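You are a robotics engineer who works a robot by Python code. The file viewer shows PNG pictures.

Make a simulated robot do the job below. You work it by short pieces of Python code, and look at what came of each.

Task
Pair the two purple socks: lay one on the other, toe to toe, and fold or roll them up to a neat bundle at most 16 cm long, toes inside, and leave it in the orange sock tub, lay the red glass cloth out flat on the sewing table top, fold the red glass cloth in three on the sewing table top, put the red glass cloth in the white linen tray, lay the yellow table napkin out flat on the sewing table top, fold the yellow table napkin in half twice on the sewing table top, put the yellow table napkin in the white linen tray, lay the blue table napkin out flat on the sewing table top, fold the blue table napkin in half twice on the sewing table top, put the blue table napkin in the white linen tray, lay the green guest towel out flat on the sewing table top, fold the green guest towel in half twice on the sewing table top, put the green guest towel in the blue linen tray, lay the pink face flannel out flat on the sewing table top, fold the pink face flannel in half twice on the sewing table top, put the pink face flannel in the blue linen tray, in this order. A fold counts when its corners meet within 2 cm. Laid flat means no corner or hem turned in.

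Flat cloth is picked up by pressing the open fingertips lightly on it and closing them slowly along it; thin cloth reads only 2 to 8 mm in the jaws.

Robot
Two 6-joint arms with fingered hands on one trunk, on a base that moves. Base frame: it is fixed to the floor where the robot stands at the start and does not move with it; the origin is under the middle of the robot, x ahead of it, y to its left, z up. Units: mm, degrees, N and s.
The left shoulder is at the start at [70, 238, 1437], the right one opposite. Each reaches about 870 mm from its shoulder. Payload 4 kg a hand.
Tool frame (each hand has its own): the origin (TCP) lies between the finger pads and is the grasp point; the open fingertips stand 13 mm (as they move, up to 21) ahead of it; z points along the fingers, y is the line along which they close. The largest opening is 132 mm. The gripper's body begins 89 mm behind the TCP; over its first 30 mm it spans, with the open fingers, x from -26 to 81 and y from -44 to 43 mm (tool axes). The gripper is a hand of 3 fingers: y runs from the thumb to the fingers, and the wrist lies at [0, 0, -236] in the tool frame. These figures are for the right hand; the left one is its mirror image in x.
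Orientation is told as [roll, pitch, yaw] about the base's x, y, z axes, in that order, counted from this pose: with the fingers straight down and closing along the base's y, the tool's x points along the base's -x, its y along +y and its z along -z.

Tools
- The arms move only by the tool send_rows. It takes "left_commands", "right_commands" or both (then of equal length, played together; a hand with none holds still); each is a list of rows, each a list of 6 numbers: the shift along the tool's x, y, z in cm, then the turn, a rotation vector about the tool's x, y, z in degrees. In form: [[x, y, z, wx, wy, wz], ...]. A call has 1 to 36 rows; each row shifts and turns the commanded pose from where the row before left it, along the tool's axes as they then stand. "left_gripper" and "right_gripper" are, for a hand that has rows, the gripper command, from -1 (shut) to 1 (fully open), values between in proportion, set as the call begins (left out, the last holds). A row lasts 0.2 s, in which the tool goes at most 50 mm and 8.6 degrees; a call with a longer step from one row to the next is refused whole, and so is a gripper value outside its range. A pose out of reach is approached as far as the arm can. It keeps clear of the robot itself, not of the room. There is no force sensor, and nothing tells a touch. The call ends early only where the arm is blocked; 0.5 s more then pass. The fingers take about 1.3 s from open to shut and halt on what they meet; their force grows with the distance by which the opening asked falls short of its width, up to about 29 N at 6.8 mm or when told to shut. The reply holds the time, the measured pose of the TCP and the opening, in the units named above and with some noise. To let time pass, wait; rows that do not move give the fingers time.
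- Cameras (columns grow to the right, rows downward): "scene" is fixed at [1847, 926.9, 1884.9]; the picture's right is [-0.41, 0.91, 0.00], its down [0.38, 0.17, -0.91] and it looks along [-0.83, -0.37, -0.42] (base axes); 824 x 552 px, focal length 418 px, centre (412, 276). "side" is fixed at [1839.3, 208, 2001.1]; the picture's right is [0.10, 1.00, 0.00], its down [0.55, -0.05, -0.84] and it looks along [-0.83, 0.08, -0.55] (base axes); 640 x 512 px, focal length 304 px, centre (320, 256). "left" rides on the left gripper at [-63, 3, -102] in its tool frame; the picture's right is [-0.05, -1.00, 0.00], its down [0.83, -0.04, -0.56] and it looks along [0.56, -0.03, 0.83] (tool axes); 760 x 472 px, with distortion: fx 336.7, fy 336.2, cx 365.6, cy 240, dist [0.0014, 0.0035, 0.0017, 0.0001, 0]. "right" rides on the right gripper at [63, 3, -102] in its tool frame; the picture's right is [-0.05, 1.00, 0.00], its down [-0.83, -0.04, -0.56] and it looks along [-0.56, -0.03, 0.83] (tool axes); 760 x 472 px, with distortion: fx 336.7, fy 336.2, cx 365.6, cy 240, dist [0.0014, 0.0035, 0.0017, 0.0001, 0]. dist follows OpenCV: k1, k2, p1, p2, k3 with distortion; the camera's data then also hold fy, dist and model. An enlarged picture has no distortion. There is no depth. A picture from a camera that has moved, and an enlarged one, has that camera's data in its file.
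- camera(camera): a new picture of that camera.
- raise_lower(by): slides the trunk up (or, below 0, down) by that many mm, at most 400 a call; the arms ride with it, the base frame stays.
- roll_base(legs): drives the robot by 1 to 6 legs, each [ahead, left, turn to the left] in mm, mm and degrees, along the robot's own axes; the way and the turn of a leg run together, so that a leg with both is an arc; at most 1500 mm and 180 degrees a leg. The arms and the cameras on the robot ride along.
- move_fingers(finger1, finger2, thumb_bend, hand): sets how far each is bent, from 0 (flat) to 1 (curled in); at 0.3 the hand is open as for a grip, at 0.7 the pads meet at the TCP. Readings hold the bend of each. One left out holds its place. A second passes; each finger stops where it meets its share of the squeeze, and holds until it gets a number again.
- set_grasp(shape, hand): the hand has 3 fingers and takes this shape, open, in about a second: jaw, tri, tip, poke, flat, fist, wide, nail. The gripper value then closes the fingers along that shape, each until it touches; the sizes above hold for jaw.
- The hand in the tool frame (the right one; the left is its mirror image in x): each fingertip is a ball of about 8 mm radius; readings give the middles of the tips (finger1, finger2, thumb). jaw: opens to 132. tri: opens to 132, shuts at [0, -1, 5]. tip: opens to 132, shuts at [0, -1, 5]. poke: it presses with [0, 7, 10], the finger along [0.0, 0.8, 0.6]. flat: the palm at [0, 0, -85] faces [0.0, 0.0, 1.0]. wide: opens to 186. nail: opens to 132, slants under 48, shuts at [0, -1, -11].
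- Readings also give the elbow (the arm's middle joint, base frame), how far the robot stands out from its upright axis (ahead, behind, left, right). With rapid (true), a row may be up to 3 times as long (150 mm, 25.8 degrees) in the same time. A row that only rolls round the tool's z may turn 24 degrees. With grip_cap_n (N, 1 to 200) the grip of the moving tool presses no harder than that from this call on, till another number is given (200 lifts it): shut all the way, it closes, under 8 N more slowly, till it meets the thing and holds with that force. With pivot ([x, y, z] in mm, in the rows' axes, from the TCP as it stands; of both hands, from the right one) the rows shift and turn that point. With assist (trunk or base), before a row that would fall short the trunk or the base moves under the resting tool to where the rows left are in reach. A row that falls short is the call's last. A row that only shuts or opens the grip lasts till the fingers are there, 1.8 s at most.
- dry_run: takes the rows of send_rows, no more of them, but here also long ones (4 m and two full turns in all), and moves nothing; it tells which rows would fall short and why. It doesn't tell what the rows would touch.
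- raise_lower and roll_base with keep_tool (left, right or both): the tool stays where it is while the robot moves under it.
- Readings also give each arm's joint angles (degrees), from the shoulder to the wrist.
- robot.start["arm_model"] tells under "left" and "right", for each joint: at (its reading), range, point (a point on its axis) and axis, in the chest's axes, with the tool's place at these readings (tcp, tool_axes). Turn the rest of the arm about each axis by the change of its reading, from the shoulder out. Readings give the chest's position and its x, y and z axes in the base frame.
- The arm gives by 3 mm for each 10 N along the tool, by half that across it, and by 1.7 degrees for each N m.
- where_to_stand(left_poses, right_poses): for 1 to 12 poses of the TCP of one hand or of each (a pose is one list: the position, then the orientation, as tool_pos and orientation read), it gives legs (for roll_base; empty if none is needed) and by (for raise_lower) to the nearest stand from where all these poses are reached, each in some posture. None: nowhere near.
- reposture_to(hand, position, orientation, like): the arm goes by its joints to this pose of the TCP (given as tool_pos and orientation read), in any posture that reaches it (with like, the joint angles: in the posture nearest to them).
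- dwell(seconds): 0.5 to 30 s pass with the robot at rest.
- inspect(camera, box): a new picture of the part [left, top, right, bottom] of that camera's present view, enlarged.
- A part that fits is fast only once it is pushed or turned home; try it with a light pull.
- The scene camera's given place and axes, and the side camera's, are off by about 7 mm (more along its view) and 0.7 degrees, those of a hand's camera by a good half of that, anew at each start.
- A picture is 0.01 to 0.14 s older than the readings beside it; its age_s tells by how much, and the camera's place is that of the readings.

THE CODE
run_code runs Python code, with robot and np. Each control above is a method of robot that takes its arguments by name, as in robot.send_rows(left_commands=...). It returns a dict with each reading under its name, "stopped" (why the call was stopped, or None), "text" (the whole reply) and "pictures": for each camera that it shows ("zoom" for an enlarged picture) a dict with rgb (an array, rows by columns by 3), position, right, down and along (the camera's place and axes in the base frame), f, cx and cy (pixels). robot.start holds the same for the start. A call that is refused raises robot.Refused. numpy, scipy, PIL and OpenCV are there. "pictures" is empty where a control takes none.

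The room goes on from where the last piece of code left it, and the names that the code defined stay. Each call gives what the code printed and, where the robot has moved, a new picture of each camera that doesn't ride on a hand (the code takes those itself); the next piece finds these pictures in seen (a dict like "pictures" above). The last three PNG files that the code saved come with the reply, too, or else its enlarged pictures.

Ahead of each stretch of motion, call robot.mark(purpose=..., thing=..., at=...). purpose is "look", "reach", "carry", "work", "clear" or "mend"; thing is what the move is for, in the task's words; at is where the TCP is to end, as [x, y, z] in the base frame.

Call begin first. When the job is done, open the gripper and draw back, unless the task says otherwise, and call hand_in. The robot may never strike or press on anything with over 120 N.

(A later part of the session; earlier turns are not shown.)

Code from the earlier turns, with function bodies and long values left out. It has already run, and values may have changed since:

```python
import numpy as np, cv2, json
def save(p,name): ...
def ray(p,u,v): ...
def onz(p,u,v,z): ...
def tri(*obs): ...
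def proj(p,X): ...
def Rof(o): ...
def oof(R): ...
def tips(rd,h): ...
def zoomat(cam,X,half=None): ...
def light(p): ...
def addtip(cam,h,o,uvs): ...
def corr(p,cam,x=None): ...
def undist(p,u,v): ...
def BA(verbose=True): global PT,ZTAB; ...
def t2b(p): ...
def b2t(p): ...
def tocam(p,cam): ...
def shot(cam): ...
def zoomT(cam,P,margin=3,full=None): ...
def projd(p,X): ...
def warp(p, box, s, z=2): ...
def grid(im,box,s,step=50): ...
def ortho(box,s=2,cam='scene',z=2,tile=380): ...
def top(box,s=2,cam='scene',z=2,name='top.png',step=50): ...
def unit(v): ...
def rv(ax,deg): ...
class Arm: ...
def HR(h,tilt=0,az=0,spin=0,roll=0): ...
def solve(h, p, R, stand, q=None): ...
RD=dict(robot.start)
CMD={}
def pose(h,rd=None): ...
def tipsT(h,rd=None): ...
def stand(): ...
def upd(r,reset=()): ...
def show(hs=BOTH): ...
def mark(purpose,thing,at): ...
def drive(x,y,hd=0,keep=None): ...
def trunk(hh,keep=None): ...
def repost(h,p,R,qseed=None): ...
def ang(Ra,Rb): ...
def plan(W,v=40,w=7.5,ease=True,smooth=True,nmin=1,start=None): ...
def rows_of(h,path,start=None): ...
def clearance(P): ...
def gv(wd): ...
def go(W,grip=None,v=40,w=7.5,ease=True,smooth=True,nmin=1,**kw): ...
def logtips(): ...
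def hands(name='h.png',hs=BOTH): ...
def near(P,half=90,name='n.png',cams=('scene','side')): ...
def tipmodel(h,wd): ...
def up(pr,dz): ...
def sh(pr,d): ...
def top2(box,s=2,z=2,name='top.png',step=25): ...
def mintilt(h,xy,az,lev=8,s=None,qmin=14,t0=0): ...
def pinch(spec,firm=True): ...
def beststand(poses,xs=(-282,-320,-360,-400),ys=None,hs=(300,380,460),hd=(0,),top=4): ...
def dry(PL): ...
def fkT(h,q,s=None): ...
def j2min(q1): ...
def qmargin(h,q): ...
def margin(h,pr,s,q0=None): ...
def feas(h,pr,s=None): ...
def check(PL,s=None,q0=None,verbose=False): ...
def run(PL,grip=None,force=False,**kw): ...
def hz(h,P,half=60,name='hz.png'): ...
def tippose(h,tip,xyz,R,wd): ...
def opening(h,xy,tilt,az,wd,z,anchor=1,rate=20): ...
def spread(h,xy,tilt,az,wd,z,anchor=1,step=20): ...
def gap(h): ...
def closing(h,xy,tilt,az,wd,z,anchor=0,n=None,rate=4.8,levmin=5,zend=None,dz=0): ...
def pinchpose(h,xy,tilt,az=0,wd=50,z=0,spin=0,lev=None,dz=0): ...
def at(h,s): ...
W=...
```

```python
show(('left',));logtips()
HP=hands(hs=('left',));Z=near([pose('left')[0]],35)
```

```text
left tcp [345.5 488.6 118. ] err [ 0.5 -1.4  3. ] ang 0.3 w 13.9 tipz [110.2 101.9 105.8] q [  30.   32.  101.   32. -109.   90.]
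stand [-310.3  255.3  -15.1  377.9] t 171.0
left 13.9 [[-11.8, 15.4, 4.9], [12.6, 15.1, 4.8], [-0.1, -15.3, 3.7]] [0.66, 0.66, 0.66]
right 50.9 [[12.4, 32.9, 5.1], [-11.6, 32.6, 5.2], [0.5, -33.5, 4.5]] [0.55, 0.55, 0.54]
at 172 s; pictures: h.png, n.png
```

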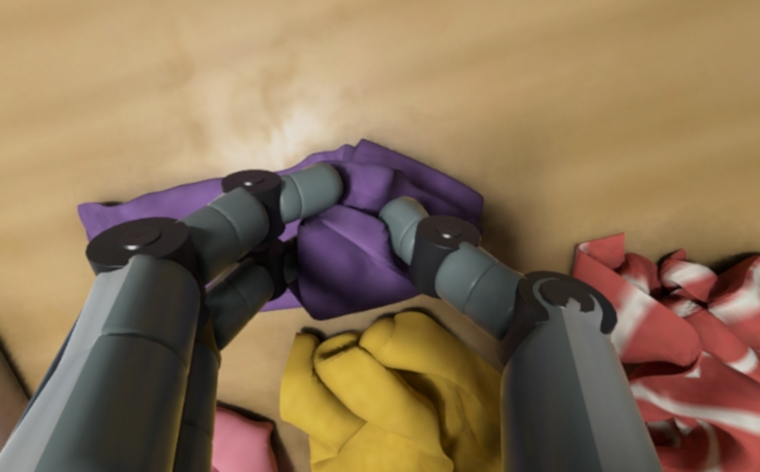

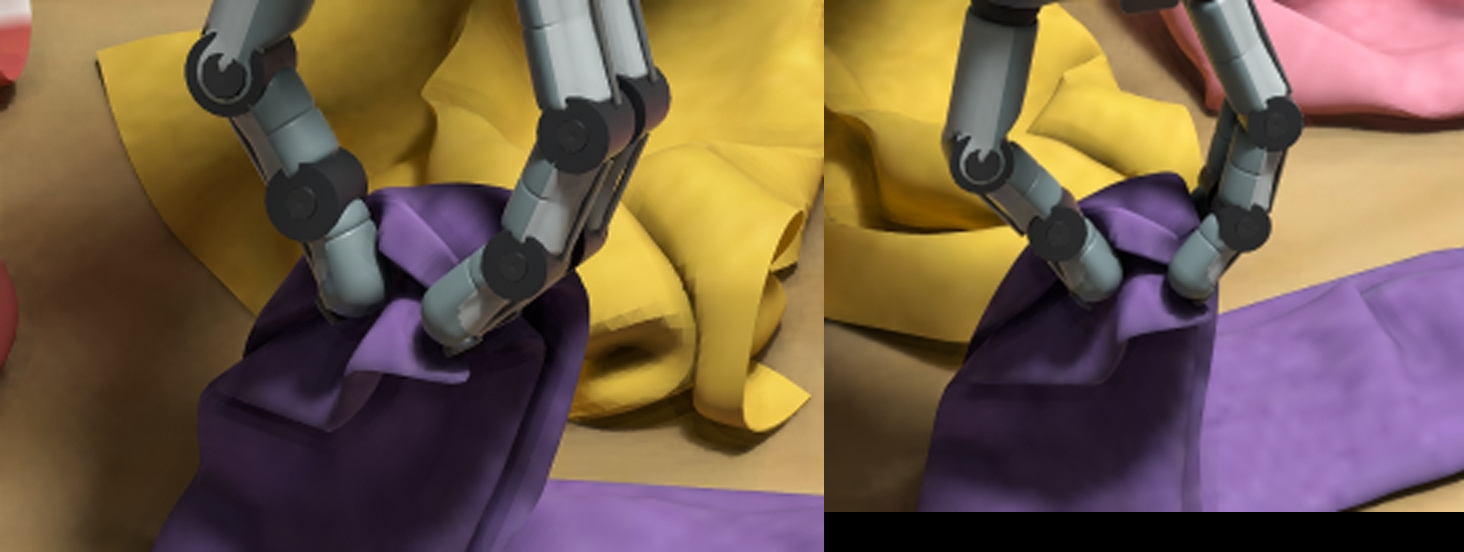

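```python
mark('mend','purple socks',[350,533,42])
go({'left':[([348,518,85],HR('left',26,50,0,4)),([349,536,44],HR('left',28,68,0,6))]},v=[18,14])
logtips()
r=run({'left':[CMD['left']]},grip={'left':70})
logtips();print([l for l in r['text'].split('\n') if 'left' in l])
HP=hands(hs=('left',));Z=near([pose('left')[0]],55)
```

```text
left 13.8 [[-11.8, 15.4, 4.9], [12.6, 15.1, 4.8], [-0.1, -15.3, 3.7]] [0.66, 0.66, 0.66]
right 50.9 [[12.4, 32.9, 5.1], [-11.6, 32.6, 5.2], [0.5, -33.5, 4.5]] [0.55, 0.55, 0.54]
left 69.4 [[-12.1, 43.3, 5.2], [12.1, 41.9, 5.1], [-0.6, -43.8, 4.5]] [0.49, 0.49, 0.49]
right 50.9 [[12.4, 32.9, 5.1], [-11.6, 32.6, 5.2], [0.5, -33.5, 4.5]] [0.55, 0.55, 0.54]
['left_tool_pos: [719.7, 364.7, 894.8]', 'left_orientation: [7.0, -27.7, -45.0]', 'left_width: 69.4', 'left_shape: jaw', 'left_bend: [0.49, 0.49, 0.49]', 'left_fingertips: [[-12.1, 43.3, 5.2], [12.1, 41.9, 5.1], [-0.6, -43.8, 4.5]]', 'left_joint angles: [21.0, 46.4, 0.0, 84.5, 65.1, -86.4, 33.8]', 'left_elbow: [329.1, 320.9, 1032.8]', "left joints allow a turn about the tool's z of: [200.0, -130.0]", 'trunk travel left (down, up): [-674.0, 266.0]']
at 175 s; pictures: scene, side, h.png, n.png
```

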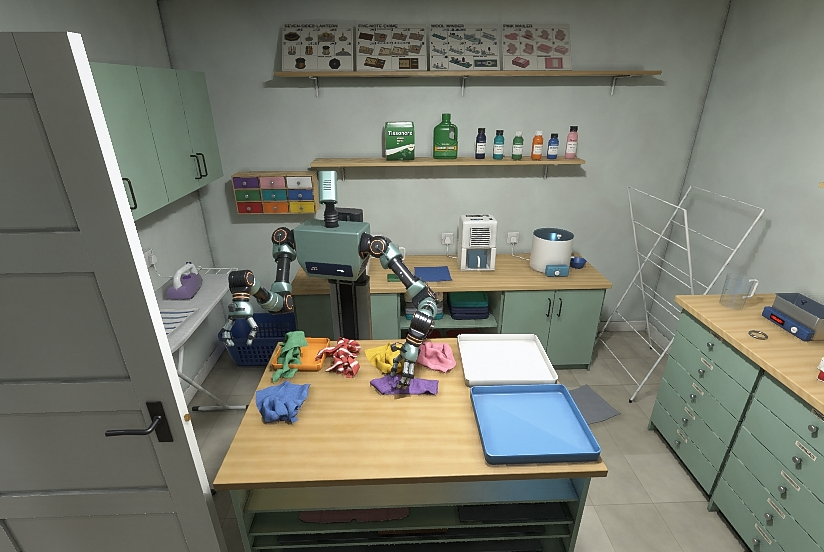

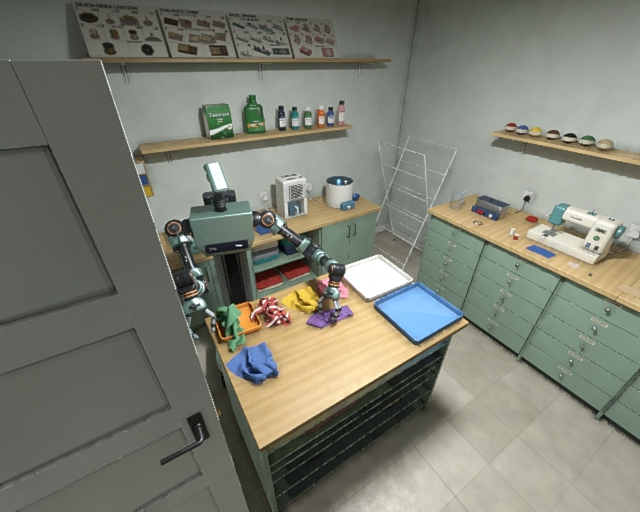

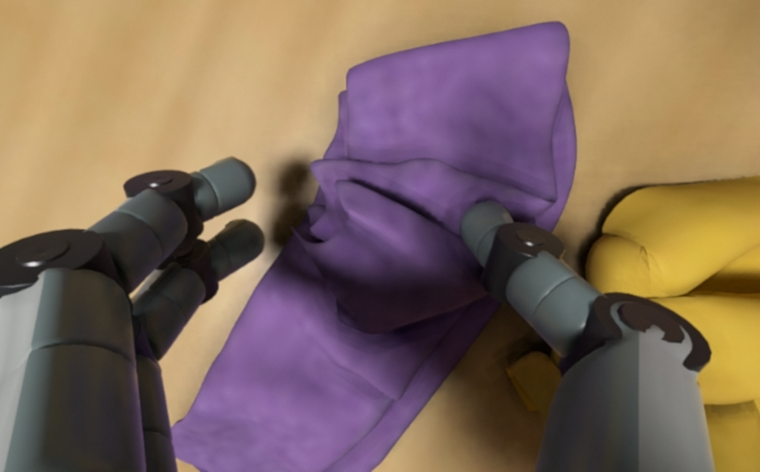

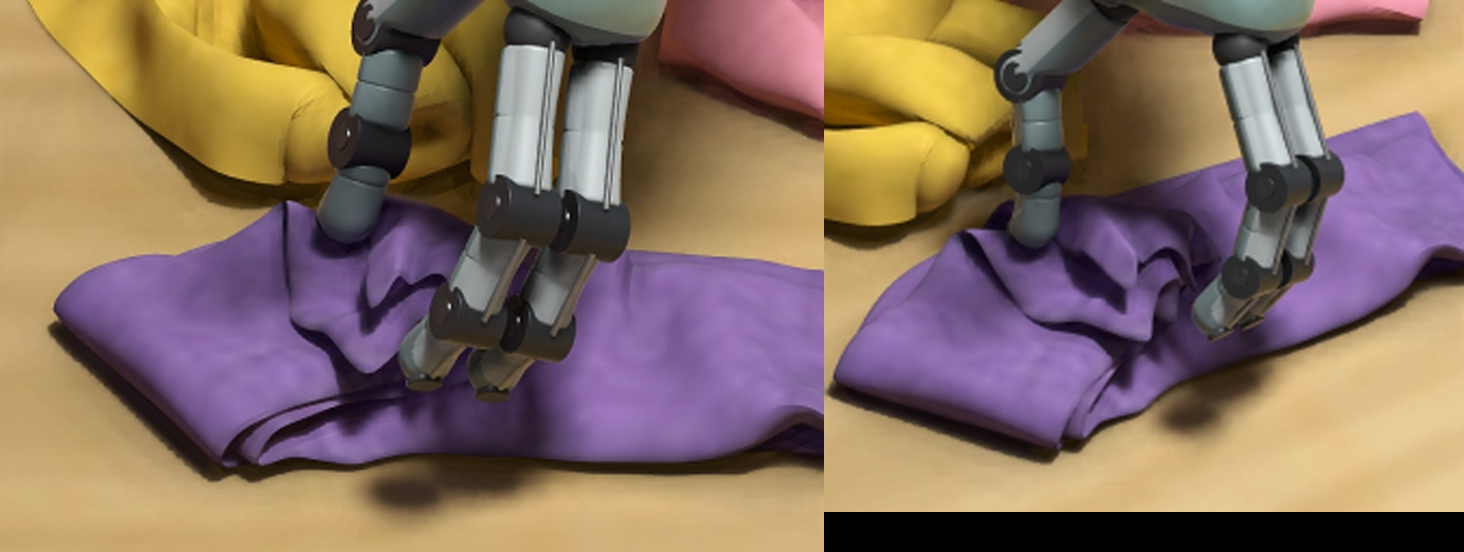

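```python
sL=dict(xy=(345,464),tilt=8,az=-34,wd=46,z=1.5,anchor=-1,dz=13,zend=3,levmin=12)
gL=at('left',sL);cl=closing('left',**sL);print(feas('left',gL),feas('left',cl[-1]),tipmodel('left',46)@gL[1].T+gL[0])
mark('reach','purple socks',gL[0])
go({'left':[up(CMD['left'],30),sh(gL,(0,12,55)),up(gL,12),gL]},v=[16,30,18,6],grip={'left':70})  if False else None
go({'left':[up(CMD['left'],28)]},v=16)
go({'left':[sh(gL,(0,12,52)),up(gL,12),gL]},v=[30,18,6],grip={'left':46})
show(('left',));HP=hands(hs=('left',),name='h0.png');Z=near([pose('left')[0]],55)
```

```text
(0.0, 0, 108, [42, 9, 69, -11, -115, 128]) (5.4, 0, 94, [37, 12, 76, -6, -115, 128]) [[338.1 495.7  26.1]
 [317.9 483.1  22.9]
 [362.  438.6   9.1]]
left rows 20 ikerr 37.1 clear 91 maxdq 9 min|q5| 89 margins [ 88.  25.  48. 100.   0.  44.] q [  42.    9.   69.  -11. -115.  128.]
Traceback (most recent call last):
  File "code80", line 7, in <module>
    go({'left':[sh(gL,(0,12,52)),up(gL,12),gL]},v=[30,18,6],grip={'left':46})
    ~~^^^^^^^^^^^^^^^^^^^^^^^^^^^^^^^^^^^^^^^^^^^^^^^^^^^^^^^^^^^^^^^^^^^^^^^
  File "code15", line 71, in go
    def go(W,grip=None,v=40,w=7.5,ease=True,smooth=True,nmin=1,**kw): return run(plan(W,v,w,ease,smooth,nmin),grip,**kw)
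                                                                             ~~~^^^^^^^^^^^^^^^^^^^^^^^^^^^^^^^^^^^^^^^^
  File "code33", line 30, in run
    assert ok,'path fails my check'
           ^^
AssertionError: path fails my check
at 176 s; pictures: scene, side
```

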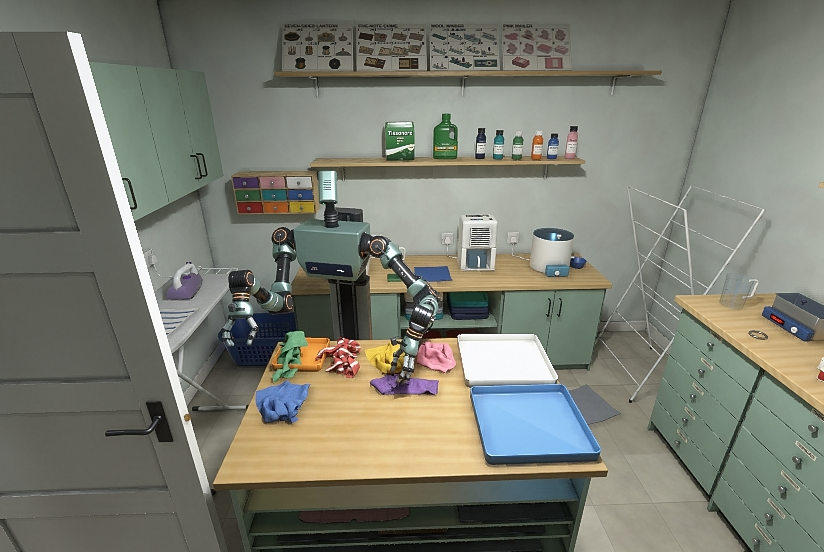

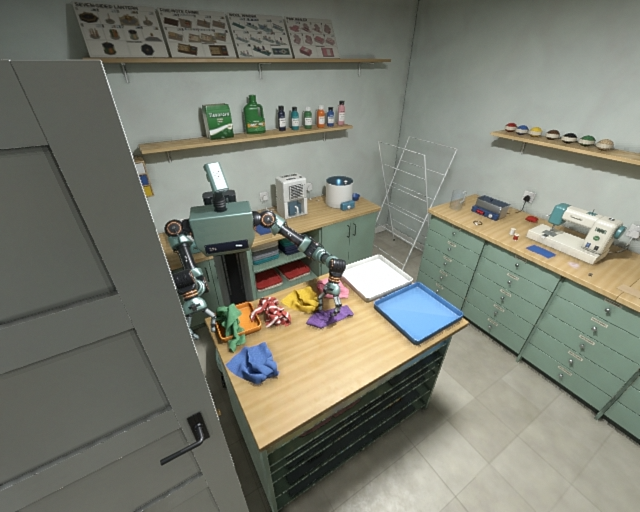

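```python
sL=dict(xy=(348,465),tilt=14,az=-32,wd=46,z=1.5,anchor=-1,dz=12,zend=3,levmin=14)
gL=at('left',sL);cl=closing('left',**sL)
for hh in (378,410,440):
    s=stand()[:3]+(hh,)
    print(hh,feas('left',gL,s),feas('left',cl[-1],s),feas('left',up(gL,45),s),feas('left',(np.array([340,565,105.]),HR('left',22,10,0,-12)),s),feas('left',(np.array([350,645,50.]),HR('left',22,30,0,-35)),s))
```

```text
378 (0.0, 3, 92, [38, 7, 75, -16, -112, 125]) (0.0, 2, 80, [34, 11, 81, -12, -113, 125]) (15.6, 0, 105, [41, 7, 78, -17, -115, 122]) (0.0, 27, 163, [20, 55, 94, 64, -88, 102]) (0.0, 9, 174, [56, 47, 19, 61, -101, 41])
410 (0.0, 8, 117, [36, 7, 72, -16, -107, 126]) (0.0, 7, 106, [32, 10, 78, -11, -108, 126]) (0.0, 1, 127, [39, 7, 76, -16, -114, 124]) (0.0, 30, 184, [17, 53, 92, 62, -85, 100]) (13.8, 10, 174, [52, 46, 20, 63, -98, 39])
440 (0.0, 12, 143, [35, 7, 68, -16, -103, 128]) (0.0, 11, 131, [31, 10, 74, -11, -104, 128]) (0.0, 5, 150, [37, 7, 73, -16, -110, 125]) (0.0, 33, 202, [15, 51, 91, 60, -82, 98]) (34.9, 12, 175, [48, 44, 22, 65, -99, 38])
at 176 s; pictures: none, as the robot has not moved
```

```python
trunk(410)
go({'left':[(gL[0]+[0,15,50],HR('left',22,-15,0,12)),up(gL,14),gL]},v=[30,18,6],grip={'left':46})
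show(('left',));HP=hands(hs=('left',),name='h0.png')
mark('work','purple socks',[350,645,50])
pinch({'left':sL});print(gap('left'));show(('left',))
HP=hands(hs=('left',));Z=near([pose('left')[0]],55)
```

```text
left tcp [348.5 464.3  23.6] err [1.1 0.5 2.3] ang 0.4 w 45.6 tipz [22.3 16.   3.1] q [  36.    7.   74.  -16. -108.  126.]
stand [-311.3  255.1  -15.1  409.3] t 180.8
[16.2 18.1]
left tcp [334.5 481.9  21.1] err [-0.7 -1.5  2.4] ang 0.4 w 0.1 tipz [11.1  8.8  7.2] q [  32.   10.   79.  -12. -110.  126.]
stand [-311.6  255.5  -15.1  409.2] t 184.2
at 184 s; pictures: scene, side, h0.png, h.png, n.png
```

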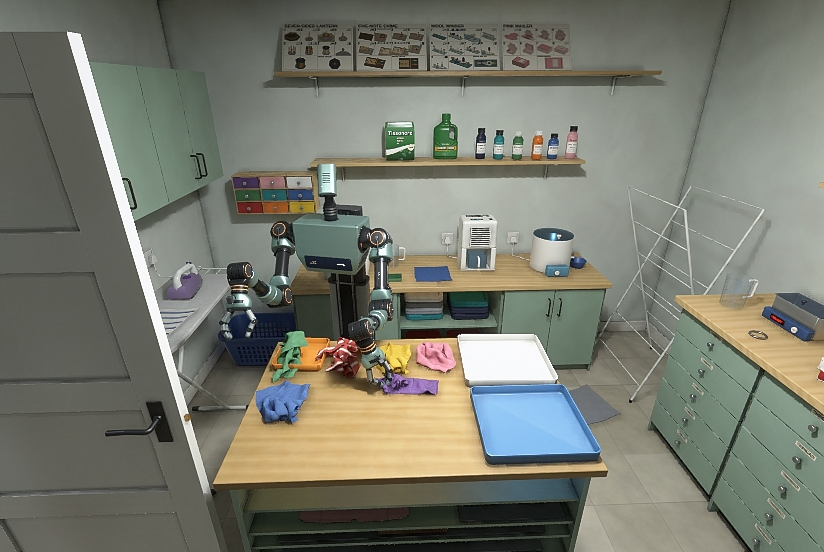

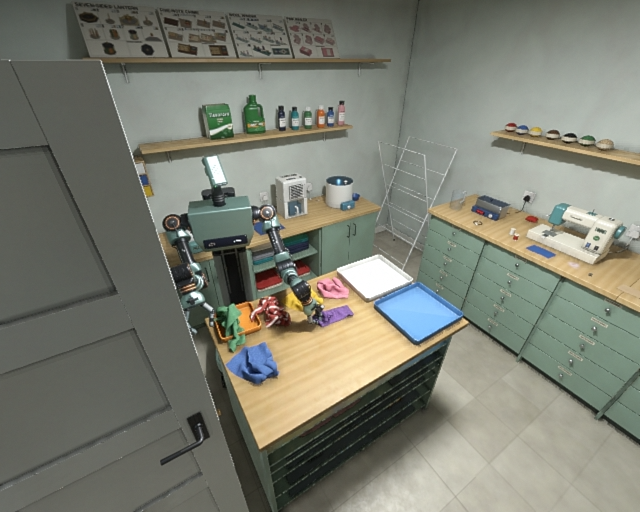

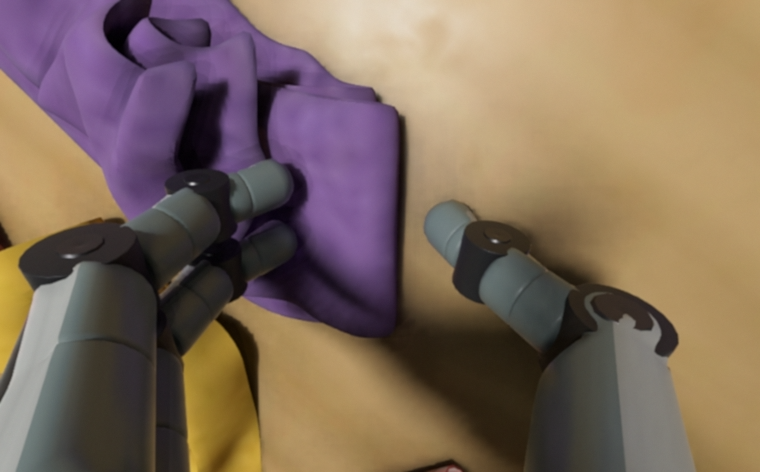

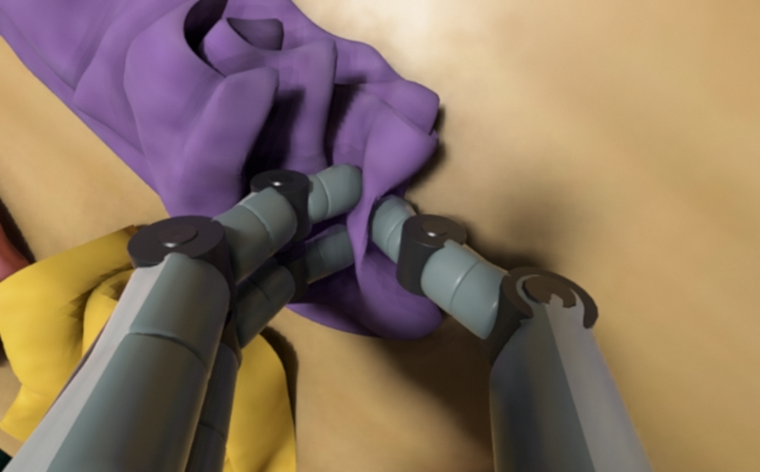

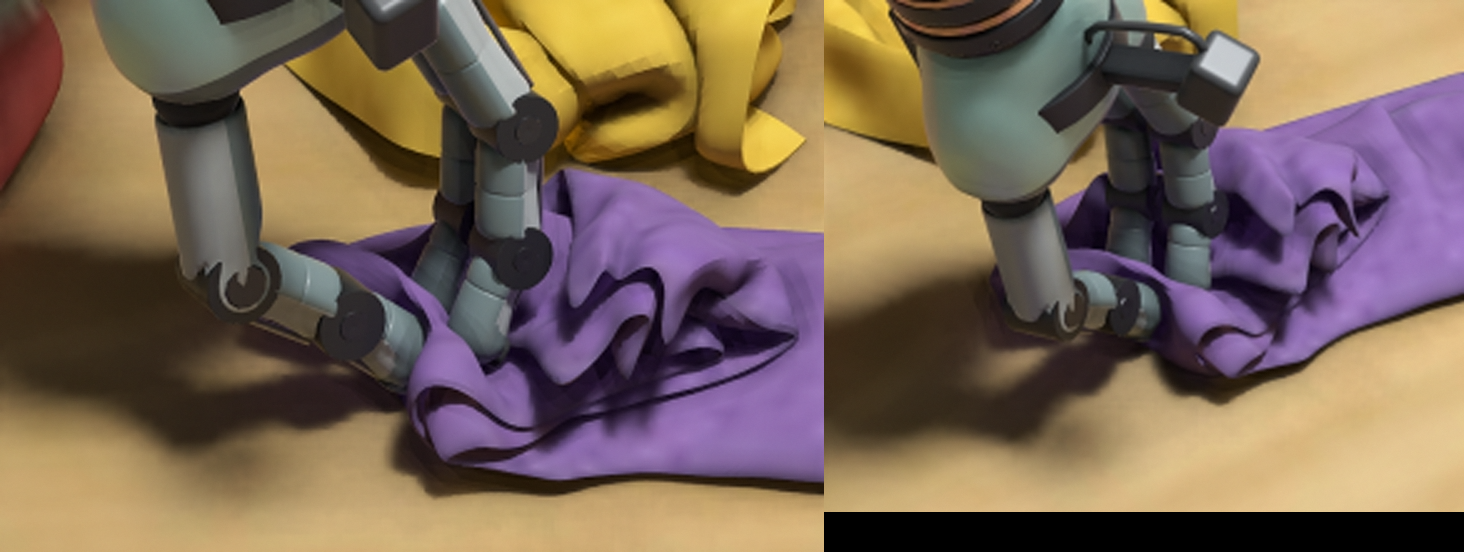

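```python
W=[([335,492,58],HR('left',20,-24,0,14)),([337,538,90],HR('left',24,-6,0,0)),([341,595,90],HR('left',26,12,0,-16)),([345,630,66],HR('left',28,22,0,-27)),([347,645,50],HR('left',30,24,0,-31))]
go({'left':W},v=[14,18,18,14,10],w=6)
print(gap('left'))
Z=near([[340,620,30]],70)
top2((240,440,480,730),2.4,z=12,step=50)
```

```text
[16.1 16.8]
at 188 s; pictures: scene, side, n.png, top.png
```

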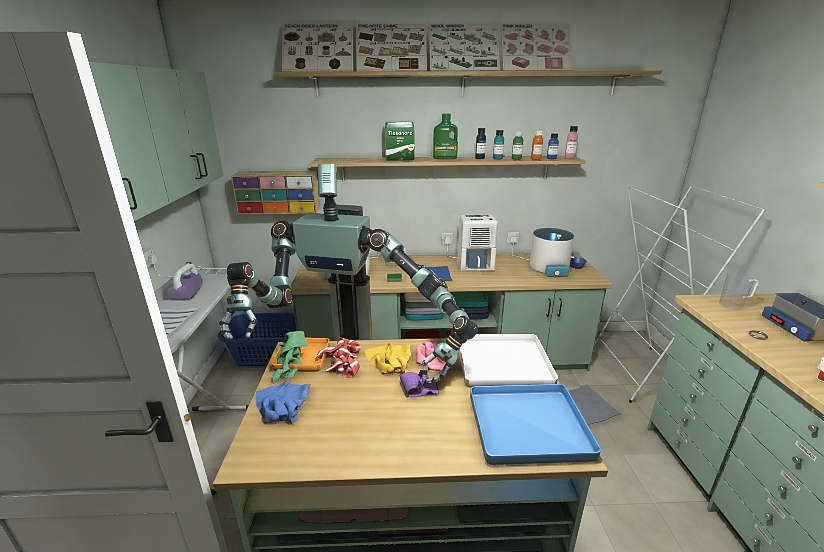

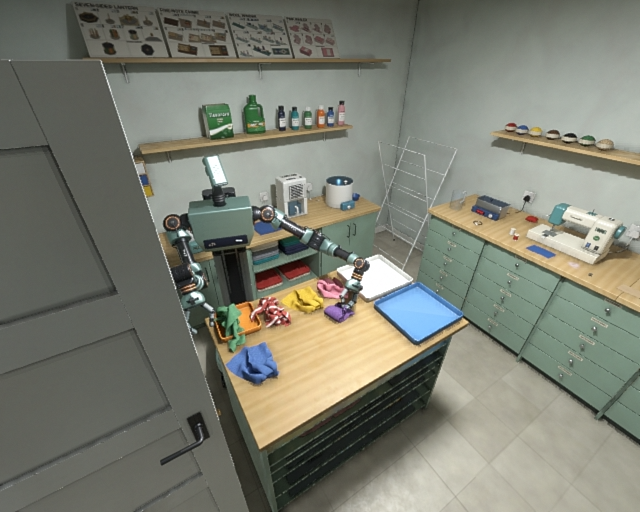

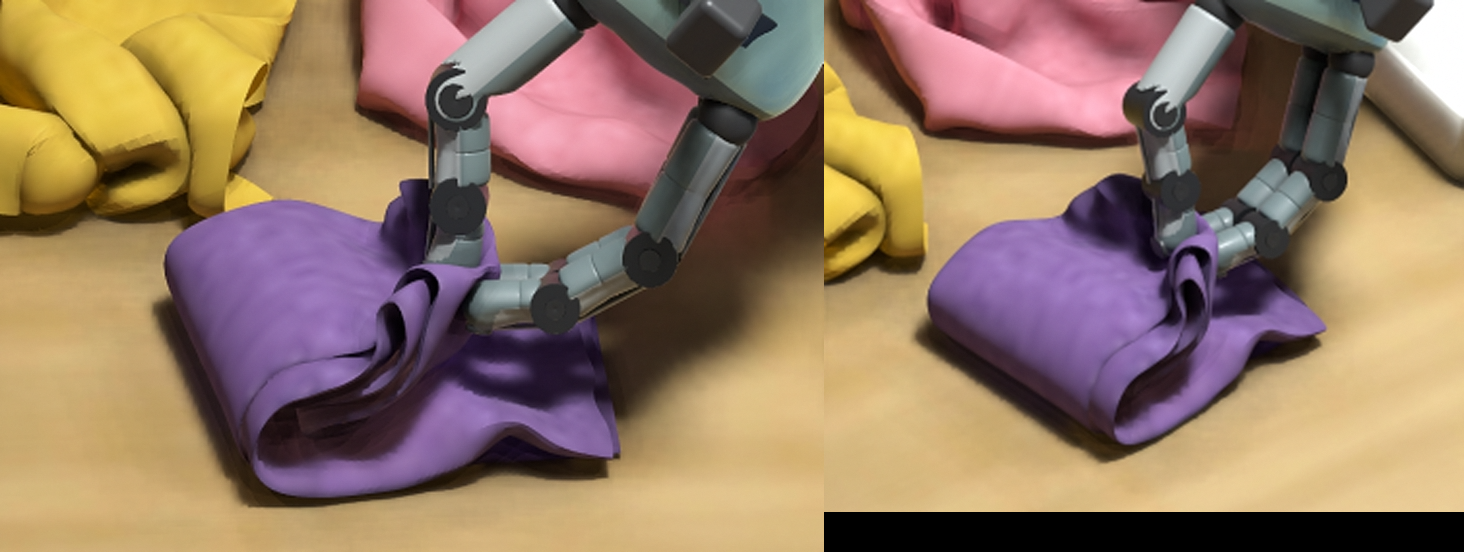

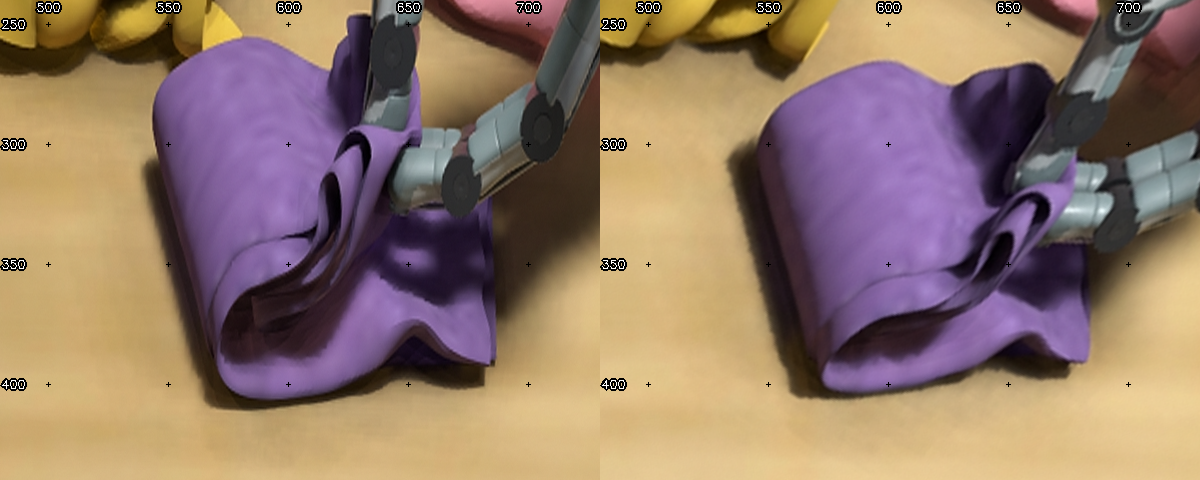

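```python
Rr=HR('left',32,24,0,-30)
go({'left':[([352,660,42],Rr)]},v=8)
run({'left':[CMD['left']]},grip={'left':40});print(RD['left_width'])
Z=near([[340,620,30]],70,'n0.png')
Rr2=HR('left',34,24,0,-12)
W=[([356,682,48],HR('left',34,24,0,-18)),([358,700,50],Rr2),([350,690,105],HR('left',34,24,0,-8))]
print([feas('left',(np.array(p,float),R)) for p,R in W])
```

```text
41.1
[(0.0, 45, 179, [14, 59, 61, 90, -70, 56]), (0.0, 49, 187, [11, 61, 64, 88, -66, 56]), (0.0, 56, 244, [1, 74, 78, 95, -59, 65])]
at 191 s; pictures: scene, side, n0.png
```

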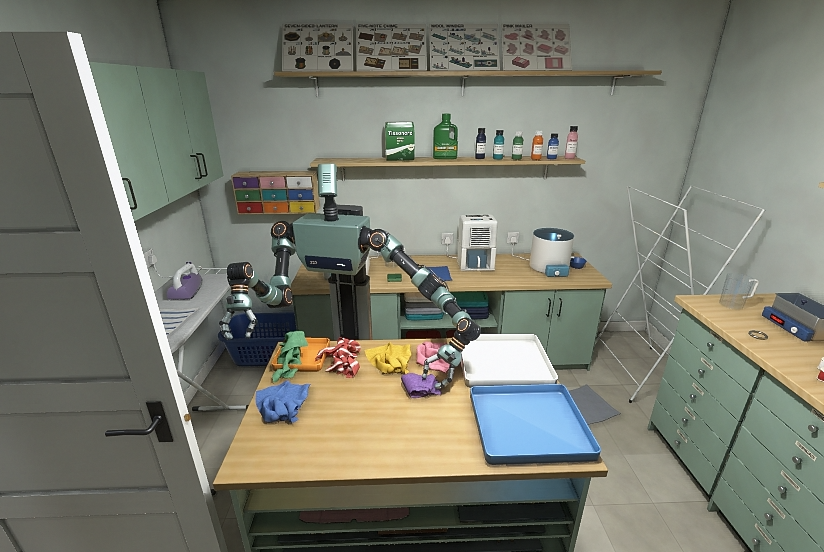

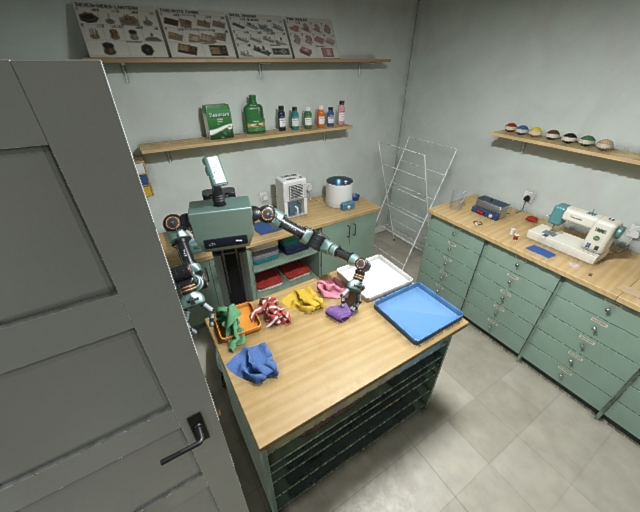

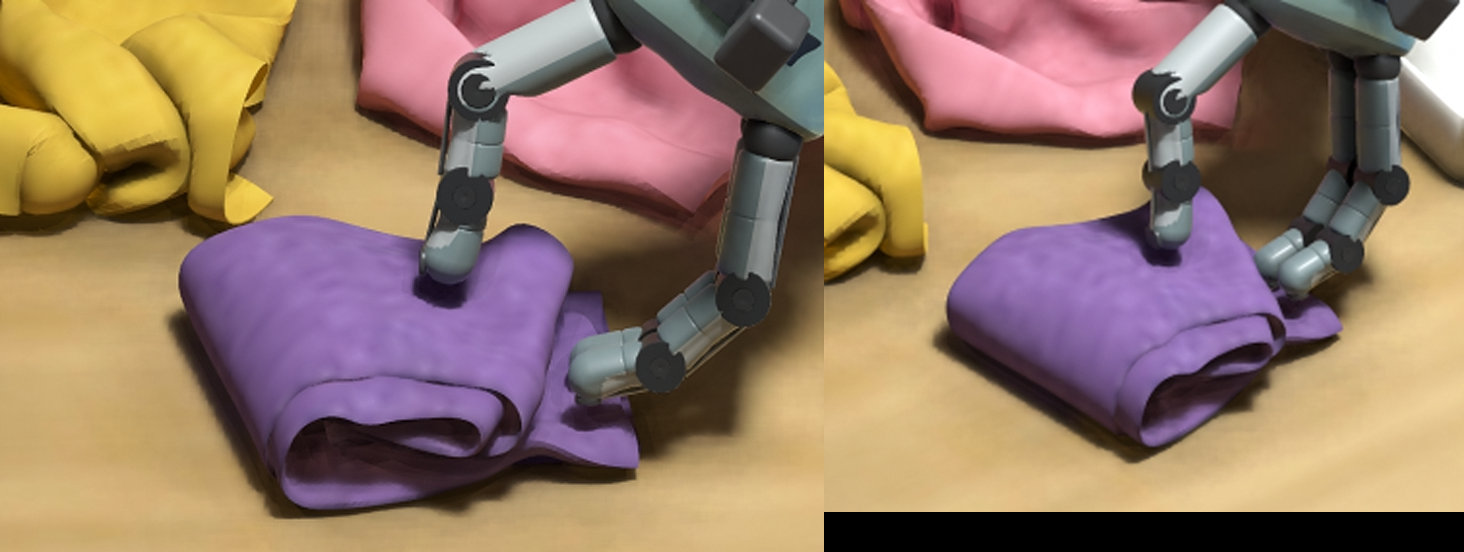

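```python
mark('clear','purple socks',[335,640,120])
go({'left':[([354,668,62],HR('left',32,24,0,-26)),([335,640,125],HR('left',22,45,0,-4))]},v=[12,28])
top2((240,440,500,730),2.6,z=15,step=25)
top2((-20,300,0,400),1.7,z=15,step=50,name='top2.png')
HP=hands(hs=('left',))
```

```text
at 193 s; pictures: scene, side, top.png, top2.png, h.png
```

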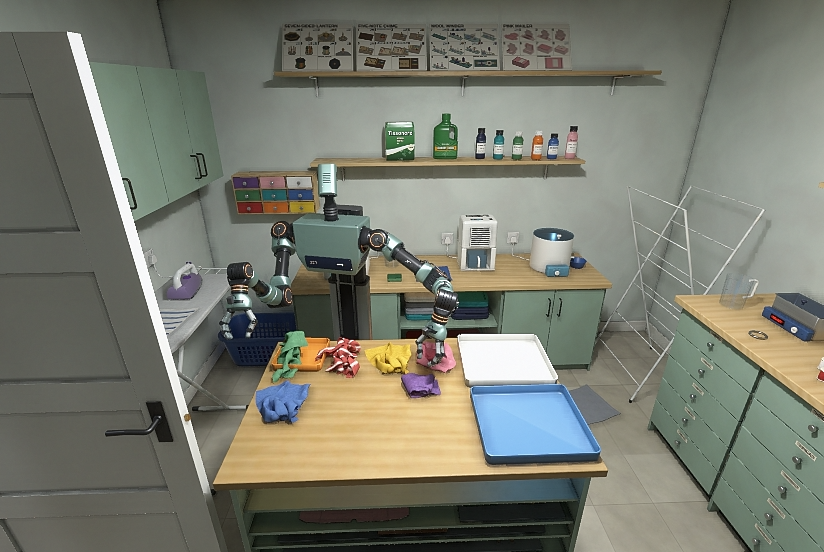

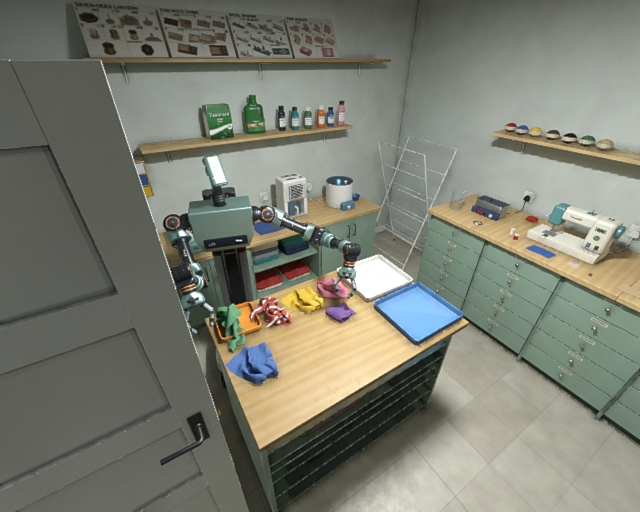

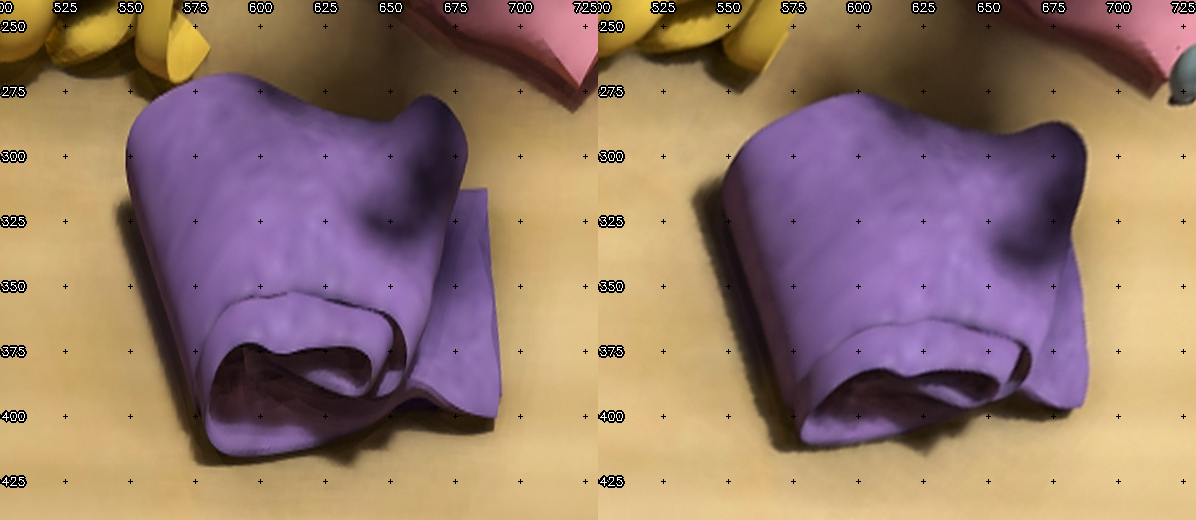

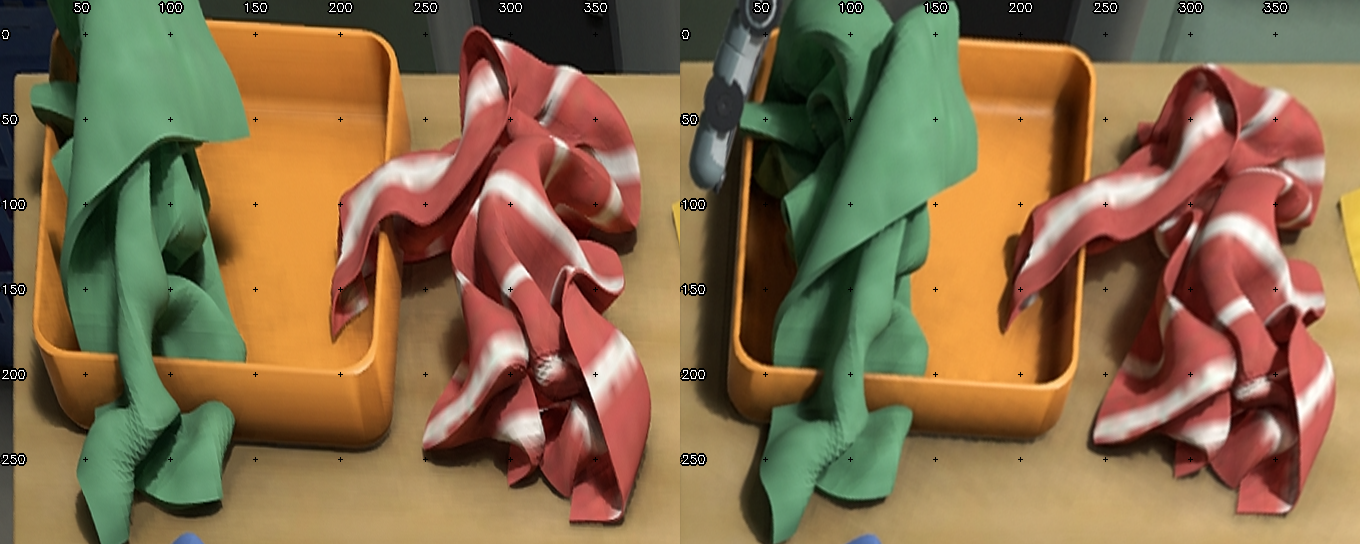

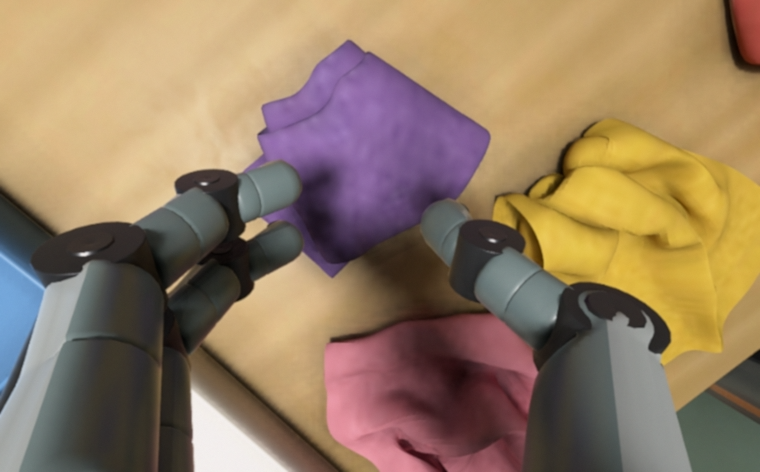

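```python
Zg=near([[60,90,30],[250,90,30]],50,'n.png');Zr=near([[80,290,20],[230,290,20]],62,'n2.png')
HP=hands(hs=('right',))
```

```text
at 193 s; pictures: n.png, n2.png, h.png
```

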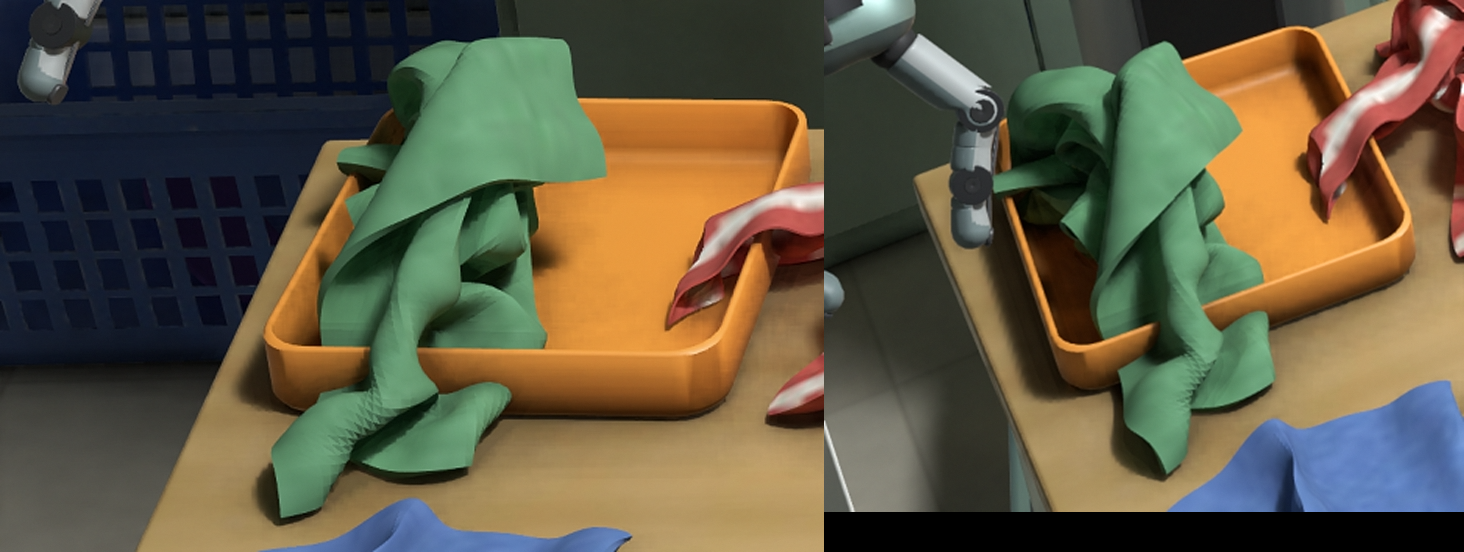

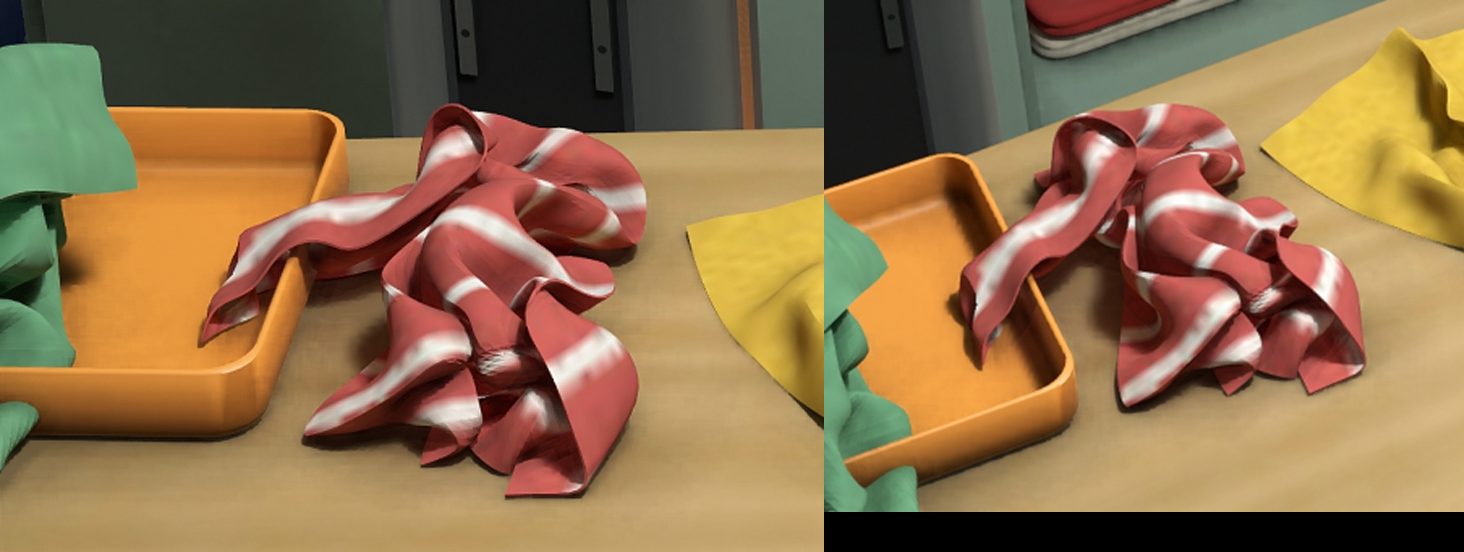

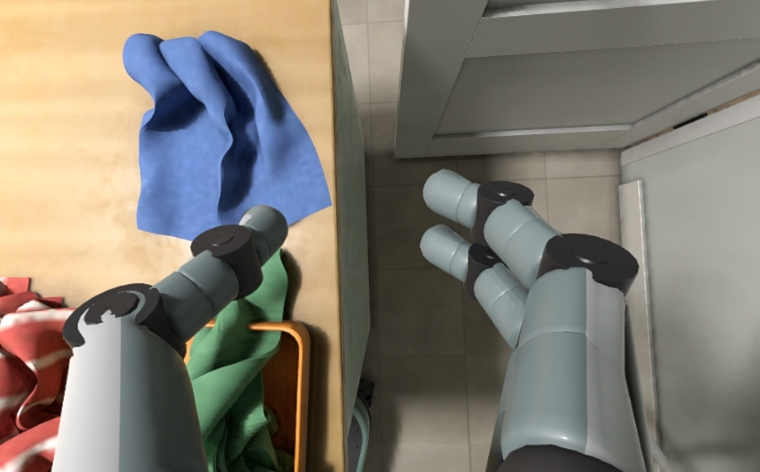

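```python
def T2(Z,a,b,off=824): return tri((Z['scene'],*a),(Z['side'],b[0]-off,b[1]))
def epi(Z,a,zs=(0,30,60,90),src='scene',dst='side',off=824):
    return [(z,(proj(Z[dst],onz(Z[src],*a,z))+[off if dst=='side' else 0,0]).round().tolist()) for z in zs]
print('G1',T2(Zg,(606,177),(1242,131)))
print('hem1',T2(Zg,(533,182),(1203,170)),epi(Zg,(533,182),(50,60,70,80)))
print('hem2',T2(Zg,(566,42),(1170,43)),epi(Zg,(580,105),(70,80,90,100)))
print('G2',T2(Zg,(281,517),(1167,474)),'G3',T2(Zg,(470,467),(1273,384)))
print('R1',T2(Zr,(201,346),(981,369)),'R2',T2(Zr,(505,497),(1309,394)),'R2b',T2(Zr,(584,495),(1364,370)),'R3',T2(Zr,(421,465),(1228,395)),'R4',T2(Zr,(304,437),(1122,406)))
print('tub rim',T2(Zg,(690,354),(1400,232)),T2(Zg,(285,349),(1068,350)),T2(Zg,(785,103),(1300,28)))
Zg2=near([[105,140,70]],30,'n.png')
```

```text
G1 (array([126. , 163.8,  57.9]), [0.1, 0.1])
hem1 (array([147.8, 135. ,  66.4]), [4.1, 4.1]) [(50, [1179.0, 154.0]), (60, [1192.0, 154.0]), (70, [1206.0, 155.0]), (80, [1220.0, 156.0])]
hem2 (array([ 83.8, 142.7, 102.5]), [0.2, 0.2]) [(70, [1184.0, 84.0]), (80, [1198.0, 85.0]), (90, [1212.0, 86.0]), (100, [1226.0, 87.0])]
G2 (array([291.5,  56.3,   5.3]), [0.2, 0.2]) G3 (array([259.3, 125.5,   2.2]), [1.3, 1.3])
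R1 (array([167.1, 192.7,   5. ]), [0.3, 0.3]) R2 (array([270.9, 332.2,   2.2]), [0.0, 0.0]) R2b (array([271.4, 364.1,   2.7]), [0.2, 0.2]) R3 (array([249.8, 295.9,   2.9]), [0.2, 0.2]) R4 (array([228.6, 245.5,   3. ]), [0.2, 0.2])
tub rim (array([225.9, 216. ,  35.1]), [1.2, 1.2]) (array([197.4,  35.6,  21. ]), [0.3, 0.3]) (array([ 39.7, 228.9,  39.4]), [0.3, 0.3])
at 193 s; pictures: n.png
```

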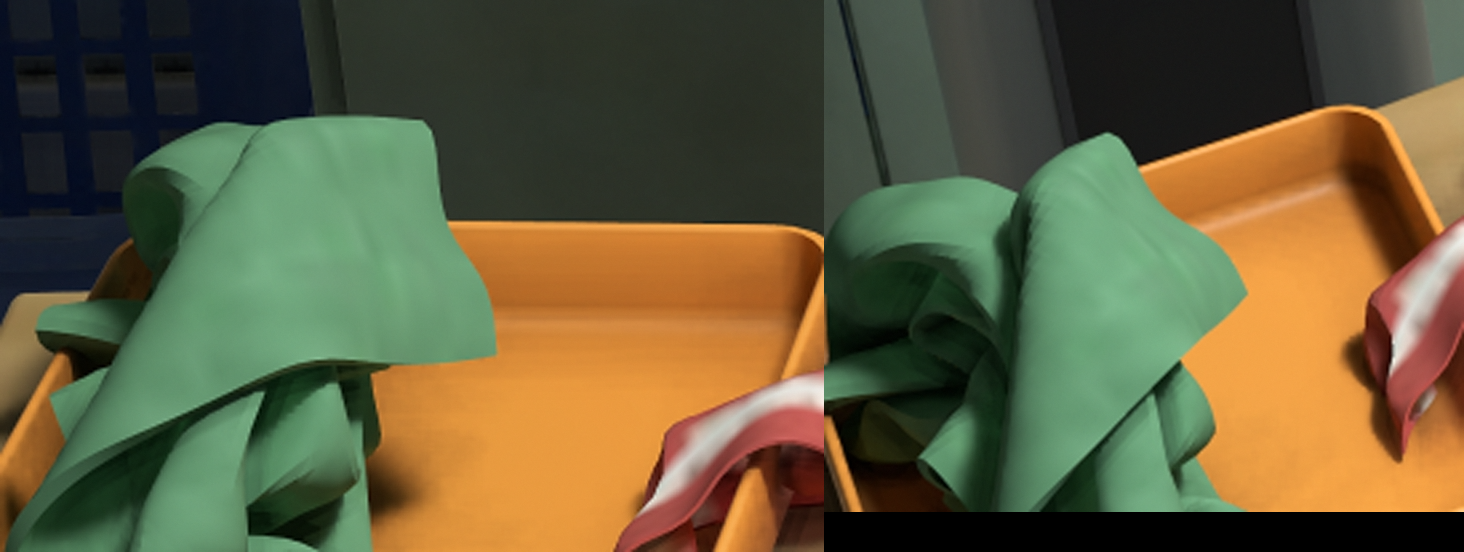

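```python
sR=dict(xy=(275,60),tilt=12,az=0,wd=48,z=0.5,zend=1.0,levmin=8)
gR=at('right',sR)
s1=(-285,330,0,410);s2=(-285,330,0,640);s3=(-285,330,0,340)
print(feas('right',gR,s1),feas('right',up(gR,50),s1),feas('right',closing('right',**sR)[-1],s1))
P=lambda *a: np.array(a,float)
print(feas('right',(P(255,75,130),HR('right',40)),s1),feas('right',(P(280,80,290),HR('right',72)),s1))
print(feas('right',(P(600,135,520),HR('right',80,5)),s2),feas('right',(P(522,290,25),HR('right',42,30)),s3))
def rideto(h,s):
    s0=stand();A=rv([0,0,1],s[2]-s0[2]);p,R=CMD[h]
    return A@(p-P(s0[0],s0[1],s0[3]))+P(s[0],s[1],s[3]),A@R
print(rideto('left',s1)[0],rideto('right',s1)[0])
```

```text
(0.0, 10, 89, [22, 3, 95, 0, -105, 89]) (0.0, 2, 91, [26, 4, 99, 0, -113, 89]) (0.0, 10, 88, [22, 0, 95, -8, -105, 86])
(0.0, 15, 110, [10, 6, 127, 5, -97, 94]) (0.0, 5, 108, [11, 6, 139, 3, -78, 95])
(0.0, 17, 427, [55, -3, 55, 5, -30, 83]) (0.0, 9, 146, [62, -11, 29, 12, -53, 64])
[239.6 867.7 125.9] [377.2 201.9 223.1]
at 193 s; pictures: none, as the robot has not moved
```

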